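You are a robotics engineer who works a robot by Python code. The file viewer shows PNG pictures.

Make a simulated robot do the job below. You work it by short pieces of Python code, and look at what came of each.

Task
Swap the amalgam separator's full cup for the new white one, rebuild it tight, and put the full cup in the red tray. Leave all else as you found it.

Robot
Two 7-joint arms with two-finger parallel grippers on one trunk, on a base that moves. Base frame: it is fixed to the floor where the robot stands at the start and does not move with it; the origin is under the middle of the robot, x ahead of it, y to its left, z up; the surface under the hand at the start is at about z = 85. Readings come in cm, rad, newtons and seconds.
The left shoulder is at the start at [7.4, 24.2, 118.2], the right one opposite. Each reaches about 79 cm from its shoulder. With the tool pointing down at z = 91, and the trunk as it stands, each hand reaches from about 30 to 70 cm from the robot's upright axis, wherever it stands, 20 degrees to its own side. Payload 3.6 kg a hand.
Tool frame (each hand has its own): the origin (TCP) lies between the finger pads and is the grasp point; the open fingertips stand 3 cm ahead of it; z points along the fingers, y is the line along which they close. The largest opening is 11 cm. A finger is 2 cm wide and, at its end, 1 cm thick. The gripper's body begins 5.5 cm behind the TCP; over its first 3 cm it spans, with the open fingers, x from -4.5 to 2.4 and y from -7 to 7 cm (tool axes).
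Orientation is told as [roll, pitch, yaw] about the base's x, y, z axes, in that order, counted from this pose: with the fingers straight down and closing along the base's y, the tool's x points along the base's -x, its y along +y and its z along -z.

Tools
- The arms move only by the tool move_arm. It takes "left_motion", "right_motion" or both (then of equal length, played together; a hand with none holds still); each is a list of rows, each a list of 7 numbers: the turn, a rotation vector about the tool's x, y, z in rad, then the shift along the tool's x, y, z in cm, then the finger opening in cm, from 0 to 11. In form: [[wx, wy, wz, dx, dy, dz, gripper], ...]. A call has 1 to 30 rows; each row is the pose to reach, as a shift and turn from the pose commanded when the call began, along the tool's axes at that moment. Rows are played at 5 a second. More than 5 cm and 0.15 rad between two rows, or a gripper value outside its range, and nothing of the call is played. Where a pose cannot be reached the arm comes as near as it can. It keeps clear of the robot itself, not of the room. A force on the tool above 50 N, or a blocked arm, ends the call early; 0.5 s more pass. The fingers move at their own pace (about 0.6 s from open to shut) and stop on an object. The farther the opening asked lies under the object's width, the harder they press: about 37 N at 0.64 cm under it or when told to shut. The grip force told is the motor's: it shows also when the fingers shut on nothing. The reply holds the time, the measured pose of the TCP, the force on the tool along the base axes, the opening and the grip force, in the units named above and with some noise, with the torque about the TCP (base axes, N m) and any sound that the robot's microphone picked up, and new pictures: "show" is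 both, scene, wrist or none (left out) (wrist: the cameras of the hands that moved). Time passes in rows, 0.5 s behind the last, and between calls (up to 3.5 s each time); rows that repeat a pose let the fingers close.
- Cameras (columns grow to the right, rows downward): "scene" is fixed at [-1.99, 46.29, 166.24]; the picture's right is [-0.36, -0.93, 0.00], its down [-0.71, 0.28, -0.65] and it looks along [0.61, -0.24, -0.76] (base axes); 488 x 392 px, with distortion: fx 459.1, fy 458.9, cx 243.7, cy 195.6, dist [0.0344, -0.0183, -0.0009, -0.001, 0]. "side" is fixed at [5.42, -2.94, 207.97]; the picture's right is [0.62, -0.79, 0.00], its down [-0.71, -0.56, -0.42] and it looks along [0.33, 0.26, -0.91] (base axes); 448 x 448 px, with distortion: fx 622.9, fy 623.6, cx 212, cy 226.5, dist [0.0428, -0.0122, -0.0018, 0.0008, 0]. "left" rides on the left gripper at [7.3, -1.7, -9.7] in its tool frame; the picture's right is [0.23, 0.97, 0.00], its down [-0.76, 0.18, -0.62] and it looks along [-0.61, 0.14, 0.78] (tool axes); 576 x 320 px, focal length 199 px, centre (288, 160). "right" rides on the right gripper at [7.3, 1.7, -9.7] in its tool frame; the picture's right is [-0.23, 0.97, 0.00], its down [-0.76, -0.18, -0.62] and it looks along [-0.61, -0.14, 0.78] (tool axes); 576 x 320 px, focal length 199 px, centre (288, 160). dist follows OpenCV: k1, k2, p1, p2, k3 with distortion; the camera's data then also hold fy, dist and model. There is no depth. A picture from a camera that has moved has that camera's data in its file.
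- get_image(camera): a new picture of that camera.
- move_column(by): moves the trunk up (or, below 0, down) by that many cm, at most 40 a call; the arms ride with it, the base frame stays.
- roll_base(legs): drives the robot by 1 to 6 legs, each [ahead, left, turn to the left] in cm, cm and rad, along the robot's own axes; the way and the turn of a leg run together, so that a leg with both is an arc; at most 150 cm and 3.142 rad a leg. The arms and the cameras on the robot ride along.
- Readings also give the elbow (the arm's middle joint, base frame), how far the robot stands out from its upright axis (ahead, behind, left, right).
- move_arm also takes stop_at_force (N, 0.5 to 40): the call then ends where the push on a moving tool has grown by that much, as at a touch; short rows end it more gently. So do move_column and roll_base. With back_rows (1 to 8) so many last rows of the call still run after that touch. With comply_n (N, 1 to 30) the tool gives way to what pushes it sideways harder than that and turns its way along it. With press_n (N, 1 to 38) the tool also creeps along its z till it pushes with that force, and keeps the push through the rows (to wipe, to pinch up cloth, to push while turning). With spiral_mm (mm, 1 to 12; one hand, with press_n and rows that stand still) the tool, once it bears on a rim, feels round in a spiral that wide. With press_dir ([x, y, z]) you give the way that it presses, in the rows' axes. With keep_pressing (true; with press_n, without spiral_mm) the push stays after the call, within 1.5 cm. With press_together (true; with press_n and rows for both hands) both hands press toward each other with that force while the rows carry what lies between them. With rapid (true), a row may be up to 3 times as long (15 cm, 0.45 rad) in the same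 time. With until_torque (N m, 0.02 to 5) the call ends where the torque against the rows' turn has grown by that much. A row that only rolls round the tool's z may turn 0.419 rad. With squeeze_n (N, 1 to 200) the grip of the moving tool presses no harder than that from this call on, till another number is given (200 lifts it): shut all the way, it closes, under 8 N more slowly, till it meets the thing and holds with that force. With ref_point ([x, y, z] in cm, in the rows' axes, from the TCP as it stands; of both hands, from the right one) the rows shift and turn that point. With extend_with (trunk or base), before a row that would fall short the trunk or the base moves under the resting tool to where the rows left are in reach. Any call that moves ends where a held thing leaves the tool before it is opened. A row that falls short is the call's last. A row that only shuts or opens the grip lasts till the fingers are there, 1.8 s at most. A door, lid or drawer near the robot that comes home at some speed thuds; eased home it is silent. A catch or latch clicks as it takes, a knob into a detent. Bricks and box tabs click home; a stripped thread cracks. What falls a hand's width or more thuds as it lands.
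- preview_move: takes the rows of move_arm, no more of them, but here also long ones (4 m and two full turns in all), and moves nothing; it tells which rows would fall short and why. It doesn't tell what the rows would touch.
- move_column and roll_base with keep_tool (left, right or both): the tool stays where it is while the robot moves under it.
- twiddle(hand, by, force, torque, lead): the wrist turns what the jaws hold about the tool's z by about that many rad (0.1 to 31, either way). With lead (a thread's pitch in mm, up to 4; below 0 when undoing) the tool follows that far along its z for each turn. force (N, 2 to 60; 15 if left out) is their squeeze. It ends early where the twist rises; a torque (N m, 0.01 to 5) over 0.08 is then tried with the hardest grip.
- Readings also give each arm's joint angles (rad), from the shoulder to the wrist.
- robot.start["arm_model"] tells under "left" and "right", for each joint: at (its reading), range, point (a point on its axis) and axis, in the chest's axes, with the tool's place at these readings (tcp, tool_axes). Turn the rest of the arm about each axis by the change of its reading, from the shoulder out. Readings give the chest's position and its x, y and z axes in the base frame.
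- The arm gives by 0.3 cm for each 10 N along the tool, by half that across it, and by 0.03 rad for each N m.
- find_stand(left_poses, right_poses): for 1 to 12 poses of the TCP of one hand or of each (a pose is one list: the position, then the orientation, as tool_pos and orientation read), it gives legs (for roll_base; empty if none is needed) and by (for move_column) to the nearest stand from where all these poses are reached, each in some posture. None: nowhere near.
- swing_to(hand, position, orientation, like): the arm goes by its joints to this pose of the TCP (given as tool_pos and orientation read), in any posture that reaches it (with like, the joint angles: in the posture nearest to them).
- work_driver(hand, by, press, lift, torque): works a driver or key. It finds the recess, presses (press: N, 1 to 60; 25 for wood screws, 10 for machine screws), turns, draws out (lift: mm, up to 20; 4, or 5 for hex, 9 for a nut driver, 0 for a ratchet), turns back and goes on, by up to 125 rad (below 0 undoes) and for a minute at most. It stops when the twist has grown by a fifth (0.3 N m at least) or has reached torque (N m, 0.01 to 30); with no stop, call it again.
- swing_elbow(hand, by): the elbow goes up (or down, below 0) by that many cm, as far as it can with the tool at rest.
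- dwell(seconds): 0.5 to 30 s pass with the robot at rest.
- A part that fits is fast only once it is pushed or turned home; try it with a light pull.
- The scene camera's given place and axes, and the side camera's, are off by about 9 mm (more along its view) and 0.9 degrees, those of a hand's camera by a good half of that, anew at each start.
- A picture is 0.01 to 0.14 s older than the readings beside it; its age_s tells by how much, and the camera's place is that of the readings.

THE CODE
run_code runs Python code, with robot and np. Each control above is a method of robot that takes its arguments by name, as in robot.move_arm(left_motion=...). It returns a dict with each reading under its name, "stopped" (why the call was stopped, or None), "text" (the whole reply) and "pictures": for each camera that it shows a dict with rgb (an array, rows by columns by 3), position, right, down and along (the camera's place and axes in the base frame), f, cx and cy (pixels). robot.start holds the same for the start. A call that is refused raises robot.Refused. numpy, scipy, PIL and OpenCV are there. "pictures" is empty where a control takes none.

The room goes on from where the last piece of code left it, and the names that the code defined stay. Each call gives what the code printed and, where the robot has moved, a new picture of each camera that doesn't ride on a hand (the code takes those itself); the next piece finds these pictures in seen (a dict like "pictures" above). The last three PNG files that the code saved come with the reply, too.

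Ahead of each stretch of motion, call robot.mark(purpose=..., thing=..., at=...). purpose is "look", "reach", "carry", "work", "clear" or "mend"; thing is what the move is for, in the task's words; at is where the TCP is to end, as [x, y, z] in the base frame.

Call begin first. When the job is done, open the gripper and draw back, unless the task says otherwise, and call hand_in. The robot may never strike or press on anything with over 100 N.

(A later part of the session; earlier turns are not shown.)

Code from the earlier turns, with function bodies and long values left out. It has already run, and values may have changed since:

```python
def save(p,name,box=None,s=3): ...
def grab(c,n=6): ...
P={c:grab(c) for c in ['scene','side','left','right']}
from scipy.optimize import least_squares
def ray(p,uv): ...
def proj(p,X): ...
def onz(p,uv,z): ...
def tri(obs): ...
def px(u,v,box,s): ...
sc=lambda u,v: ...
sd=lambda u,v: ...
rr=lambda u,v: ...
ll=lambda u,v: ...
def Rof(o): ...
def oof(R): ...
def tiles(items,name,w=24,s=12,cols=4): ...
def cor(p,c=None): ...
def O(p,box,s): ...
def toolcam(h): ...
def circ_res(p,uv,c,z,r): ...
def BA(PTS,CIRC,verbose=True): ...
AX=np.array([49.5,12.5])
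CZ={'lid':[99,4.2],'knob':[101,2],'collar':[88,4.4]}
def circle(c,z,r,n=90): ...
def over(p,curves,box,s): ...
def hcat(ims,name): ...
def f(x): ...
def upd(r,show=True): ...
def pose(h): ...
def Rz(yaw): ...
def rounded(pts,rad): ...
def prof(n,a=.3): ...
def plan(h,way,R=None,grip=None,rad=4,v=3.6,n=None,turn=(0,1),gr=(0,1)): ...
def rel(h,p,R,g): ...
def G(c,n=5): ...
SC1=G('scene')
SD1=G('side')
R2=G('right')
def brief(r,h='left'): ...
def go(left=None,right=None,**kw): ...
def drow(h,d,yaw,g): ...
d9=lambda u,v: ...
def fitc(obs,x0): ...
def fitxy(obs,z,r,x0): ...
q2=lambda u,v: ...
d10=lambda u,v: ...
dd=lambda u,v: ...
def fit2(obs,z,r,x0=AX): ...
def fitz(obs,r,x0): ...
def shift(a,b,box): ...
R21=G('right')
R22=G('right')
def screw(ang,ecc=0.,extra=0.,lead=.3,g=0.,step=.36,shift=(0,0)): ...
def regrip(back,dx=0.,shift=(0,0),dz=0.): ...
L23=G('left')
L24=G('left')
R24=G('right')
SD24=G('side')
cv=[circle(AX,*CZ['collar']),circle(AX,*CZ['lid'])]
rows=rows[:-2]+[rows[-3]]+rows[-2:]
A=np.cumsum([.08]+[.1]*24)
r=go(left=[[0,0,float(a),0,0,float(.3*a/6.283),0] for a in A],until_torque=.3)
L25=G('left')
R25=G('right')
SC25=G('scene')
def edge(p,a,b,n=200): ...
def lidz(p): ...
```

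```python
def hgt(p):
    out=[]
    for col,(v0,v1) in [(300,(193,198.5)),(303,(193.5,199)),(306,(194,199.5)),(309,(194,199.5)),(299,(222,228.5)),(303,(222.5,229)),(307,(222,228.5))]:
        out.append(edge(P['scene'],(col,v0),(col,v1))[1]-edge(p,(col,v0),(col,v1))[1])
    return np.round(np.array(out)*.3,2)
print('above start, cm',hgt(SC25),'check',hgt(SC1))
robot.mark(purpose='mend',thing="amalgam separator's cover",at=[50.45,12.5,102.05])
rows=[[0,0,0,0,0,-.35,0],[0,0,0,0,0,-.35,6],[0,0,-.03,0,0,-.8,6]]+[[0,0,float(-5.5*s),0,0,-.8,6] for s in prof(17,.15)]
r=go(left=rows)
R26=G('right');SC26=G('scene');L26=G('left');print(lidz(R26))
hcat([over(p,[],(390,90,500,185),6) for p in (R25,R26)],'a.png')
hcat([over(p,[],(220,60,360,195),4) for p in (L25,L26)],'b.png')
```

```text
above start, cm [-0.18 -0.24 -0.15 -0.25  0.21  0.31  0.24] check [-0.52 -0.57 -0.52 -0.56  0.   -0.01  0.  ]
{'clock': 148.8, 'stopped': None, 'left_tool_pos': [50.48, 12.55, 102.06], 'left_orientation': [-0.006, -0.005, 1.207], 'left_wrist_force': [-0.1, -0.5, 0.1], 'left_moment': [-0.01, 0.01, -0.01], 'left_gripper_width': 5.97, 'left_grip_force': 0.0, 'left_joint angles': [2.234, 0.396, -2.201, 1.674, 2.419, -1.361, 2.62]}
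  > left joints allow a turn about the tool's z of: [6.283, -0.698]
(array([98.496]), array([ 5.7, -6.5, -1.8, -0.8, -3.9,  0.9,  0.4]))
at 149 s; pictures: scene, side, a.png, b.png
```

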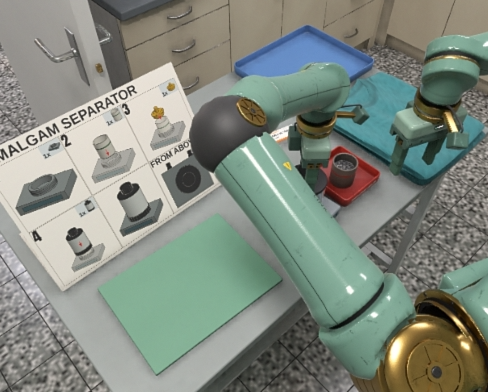

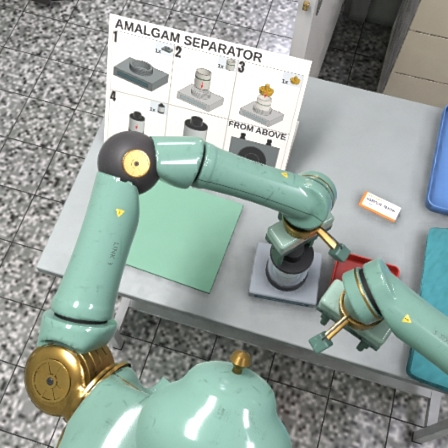

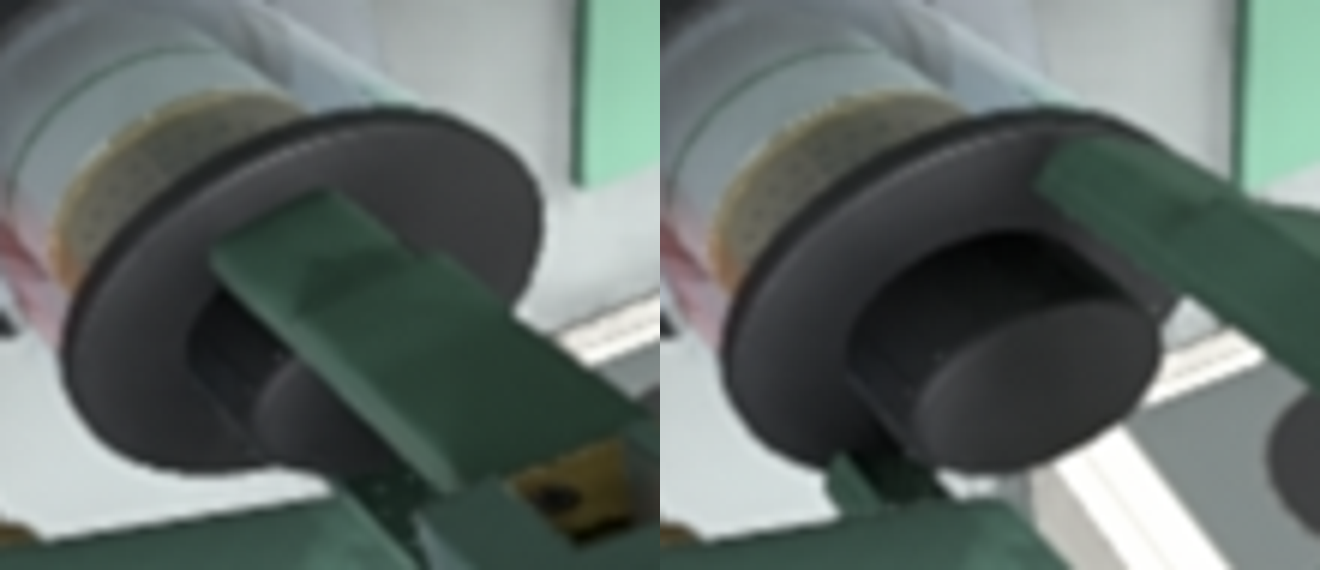

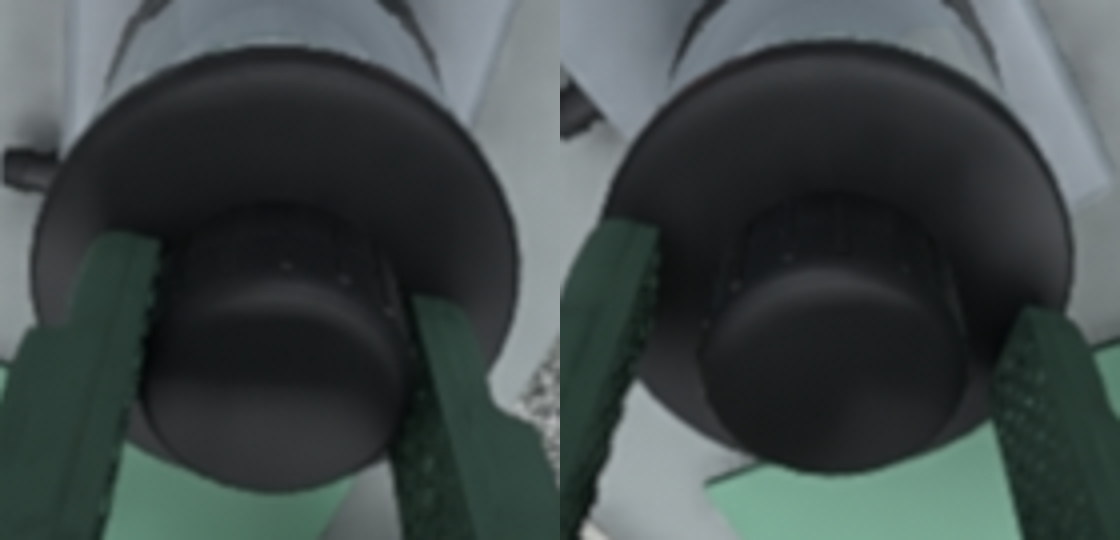

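```python
robot.mark(purpose='work',thing="amalgam separator's cover",at=[50.45,12.5,101.8])
r=go(left=[[0,0,0,0,0,0,0]]*2)
A=np.cumsum([.12,.25]+[.32]*6+[.25,.2]+[.16]*19)
r=go(left=[[0,0,float(a),0,0,float(.33*a/6.283),0] for a in A],until_torque=.25)
R27=G('right');SC27=G('scene');print(lidz(R27),hgt(SC27))
hcat([over(p,[],(270,150,345,240),8) for p in (P['scene'],SC27)],'c.png')
```

```text
{'clock': 149.7, 'stopped': None, 'left_tool_pos': [50.5, 12.5, 102.04], 'left_orientation': [-0.005, -0.004, 1.206], 'left_wrist_force': [-1.9, 0.2, 0.3], 'left_mean force': [-0.48, -0.04, -0.4], 'left_moment': [-0.02, -0.03, 0.0], 'left_gripper_width': 4.04, 'left_grip_force': 36.9, 'left_joint angles': [2.232, 0.394, -2.201, 1.669, 2.423, -1.363, 2.618]}
  > left joints allow a turn about the tool's z of: [6.283, -0.698]
{'clock': 155.5, 'stopped': 'stopped in row 27 (left hand): the torque grew by the amount asked; the commanded pose is now the measured one', 'left_tool_pos': [50.48, 12.52, 101.79], 'left_orientation': [-0.002, 0.001, 2.301], 'left_wrist_force': [0.4, -0.1, 0.3], 'left_moment': [-0.02, -0.03, -0.3], 'left_gripper_width': 4.04, 'left_grip_force': 37.4, 'left_joint angles': [1.484, 0.476, -1.169, 1.67, 2.283, -2.393, -1.957]}
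  > left joints allow a turn about the tool's z of: [1.396, -5.76]
  > stopped in row 27 (left hand): the torque grew by the amount asked; the commanded pose is now the measured one
(array([97.994]), array([ 0. , -0. , -0.4, -0.5,  0.2,  0.3,  0.1])) [-0.56 -0.56 -0.44 -0.45  0.    0.    0.02]
at 155 s; pictures: scene, side, c.png
```

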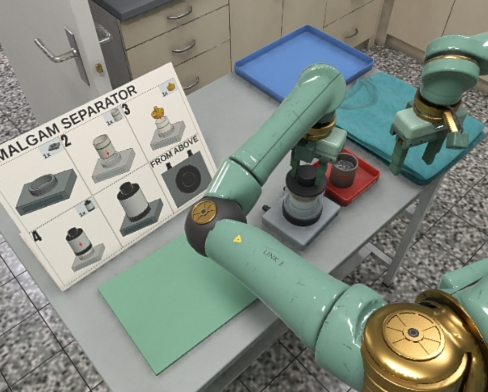

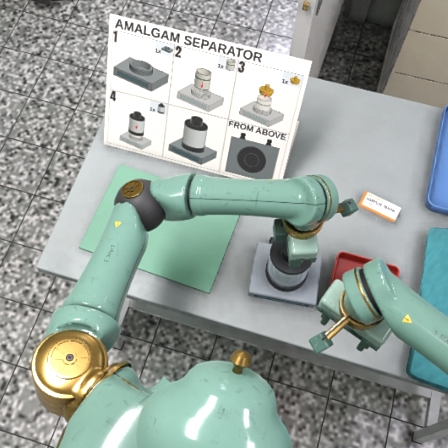

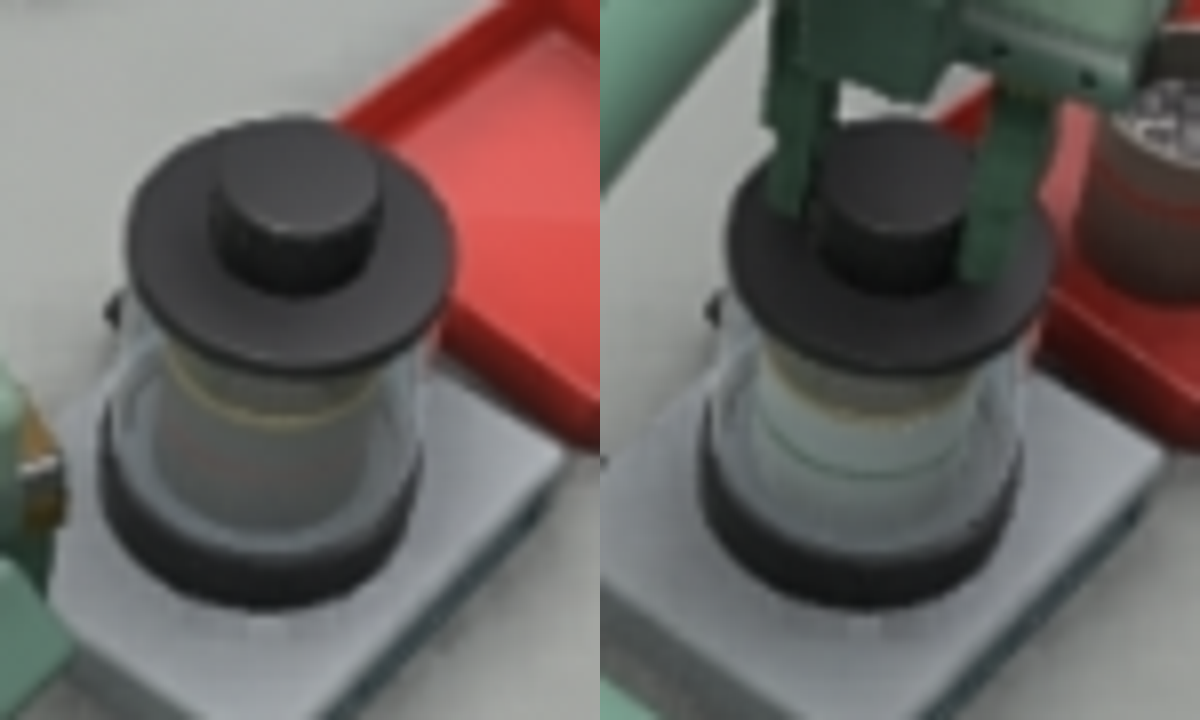

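```python
r=go(left=[[0,0,a,0,0,.05*a,0] for a in (.05,.10,.15)])
```

```text
{'clock': 156.5, 'stopped': None, 'left_tool_pos': [50.56, 12.57, 101.73], 'left_orientation': [-0.003, 0.001, 2.185], 'left_wrist_force': [0.1, 0.3, 0.0], 'left_moment': [-0.02, 0.14, 0.83], 'left_gripper_width': 4.04, 'left_grip_force': 37.0, 'left_joint angles': [1.47, 0.469, -1.15, 1.665, 2.29, -2.421, -2.059]}
  > left joints allow a turn about the tool's z of: [1.222, -5.934]
at 156 s; pictures: scene, side
```

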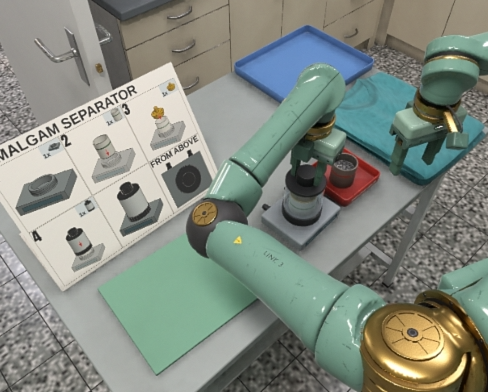

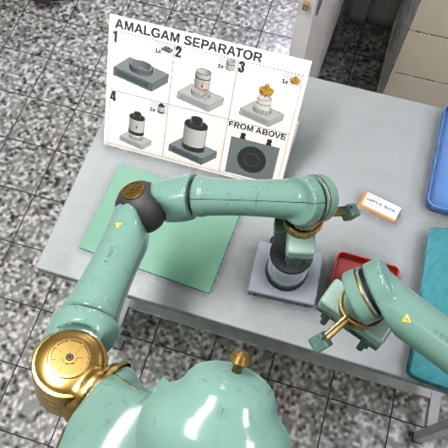

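```python
robot.mark(purpose='clear',thing="amalgam separator's cover",at=[44,27,109])
r=go(left=[[0,0,0,0,0,0,7]])
rows=plan('left',[[50.5,12.55,109],[44,27,109]],None,11,rad=3,gr=(0,.7))
print(robot.preview_move(left_motion=rows)['text'])
r=go(left=rows)
R28=G('right');SC28=G('scene');SD28=G('side');print(lidz(R28),hgt(SC28))
hcat([over(p,[],(255,120,395,260),5) for p in (P['scene'],SC28)],'a.png')
hcat([over(p,[],(0,0,448,448),1.7) for p in (SD1,SD28)],'b.png')
save(R28,'c.png',(220,20,540,220),4)
```

```text
{'clock': 157.0, 'stopped': None, 'left_tool_pos': [50.4, 12.41, 101.71], 'left_orientation': [-0.001, 0.0, 2.161], 'left_wrist_force': [-0.5, -0.1, -0.3], 'left_mean force': [0.35, 0.51, -0.5], 'left_moment': [-0.01, -0.01, -0.02], 'left_gripper_width': 7.04, 'left_grip_force': 0.1, 'left_joint angles': [1.47, 0.469, -1.147, 1.667, 2.293, -2.426, -2.077]}
  > left joints allow a turn about the tool's z of: [1.222, -5.934]
every row is in reach
{'clock': 159.3, 'stopped': None, 'left_tool_pos': [44.13, 27.05, 109.06], 'left_orientation': [-0.005, 0.006, 2.158], 'left_wrist_force': [0.4, -1.0, 0.2], 'left_moment': [-0.02, 0.02, -0.01], 'left_gripper_width': 10.99, 'left_grip_force': 0.1, 'left_joint angles': [1.703, 0.984, -1.223, 1.977, 2.597, -2.395, -2.211]}
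  > left joints allow a turn about the tool's z of: [1.047, -5.934]
(array([98.061]), array([-0.1, -0. , -0.3, -0.5,  0.3,  0.2,  0.2])) [-0.56 -0.55 -0.4   0.11  0.01  0.19  0.03]
at 159 s; pictures: scene, side, a.png, b.png, c.png
```

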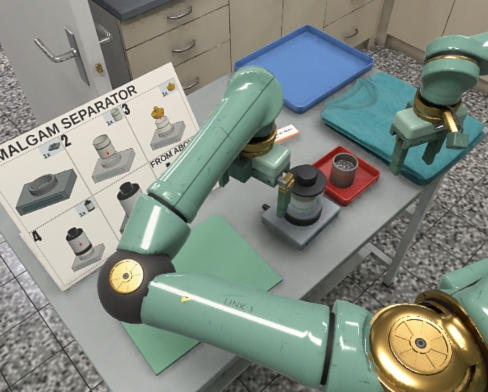

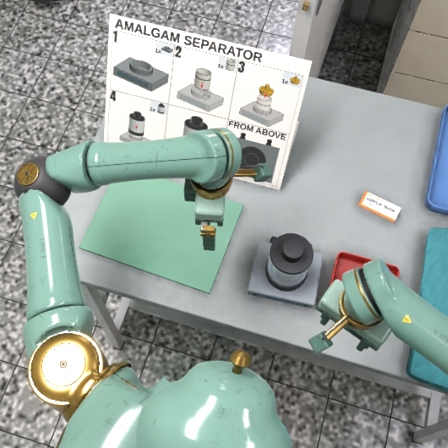

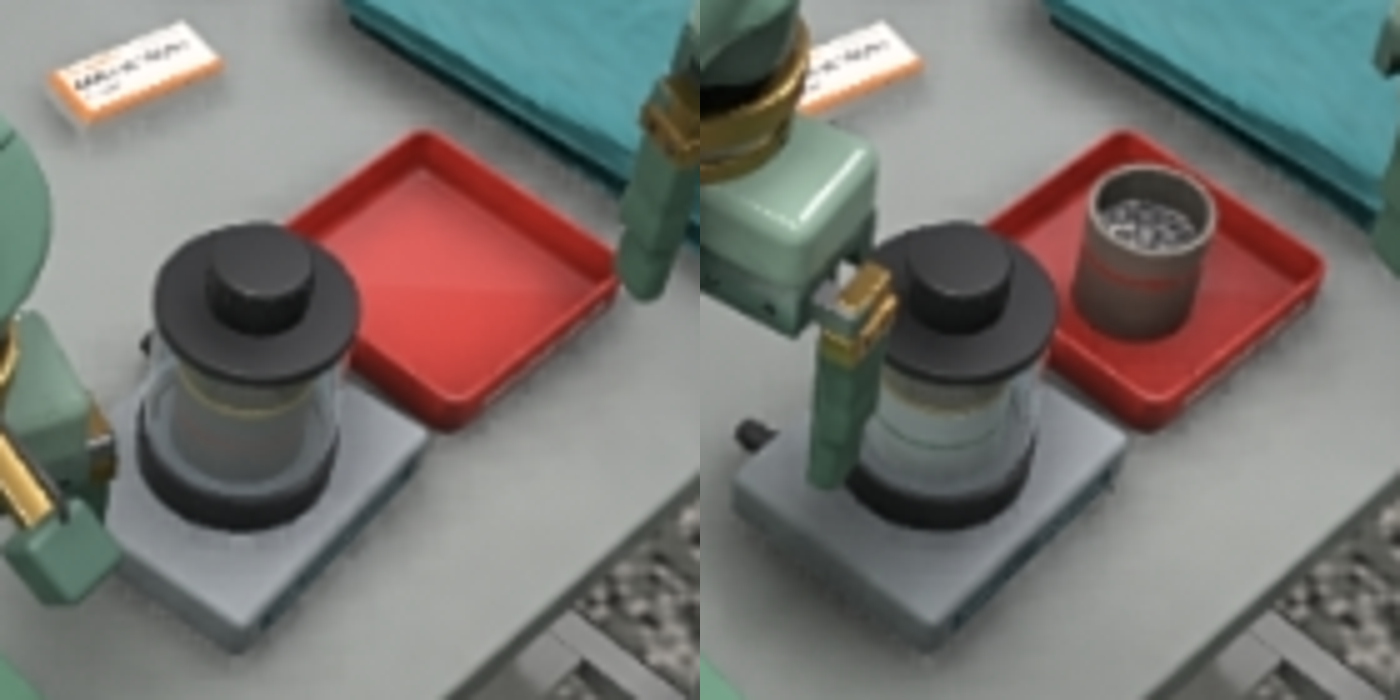

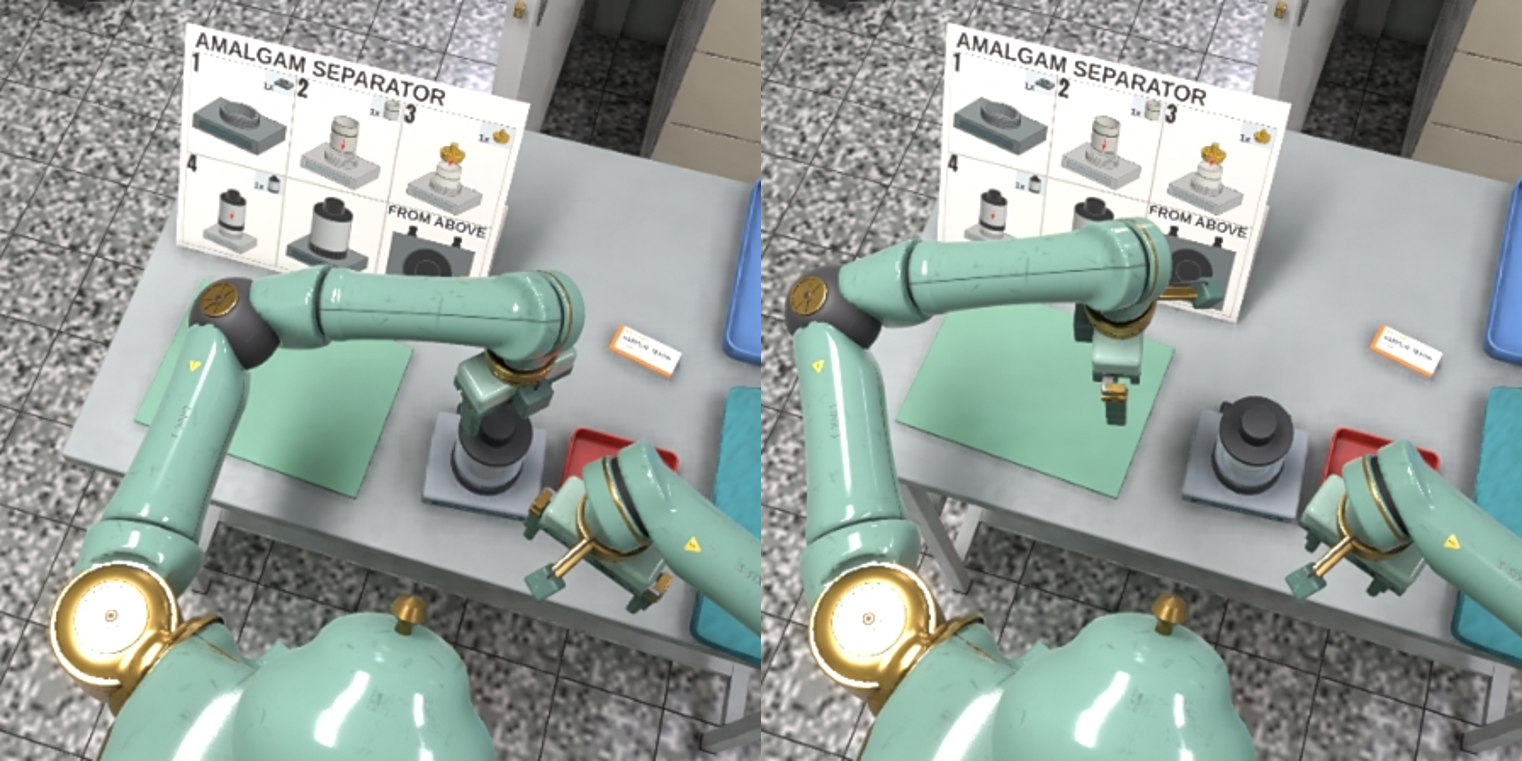

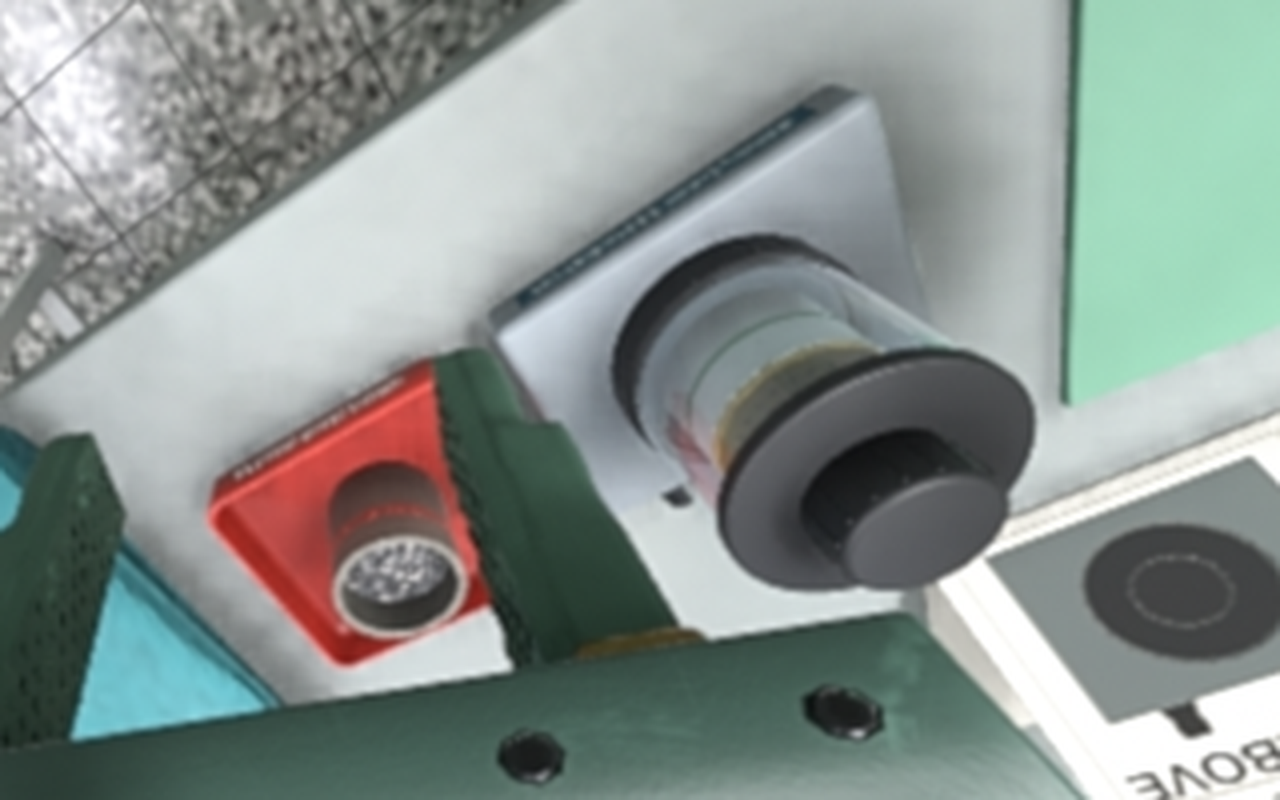

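Request:
hand_in()

```text
Handed in.
```

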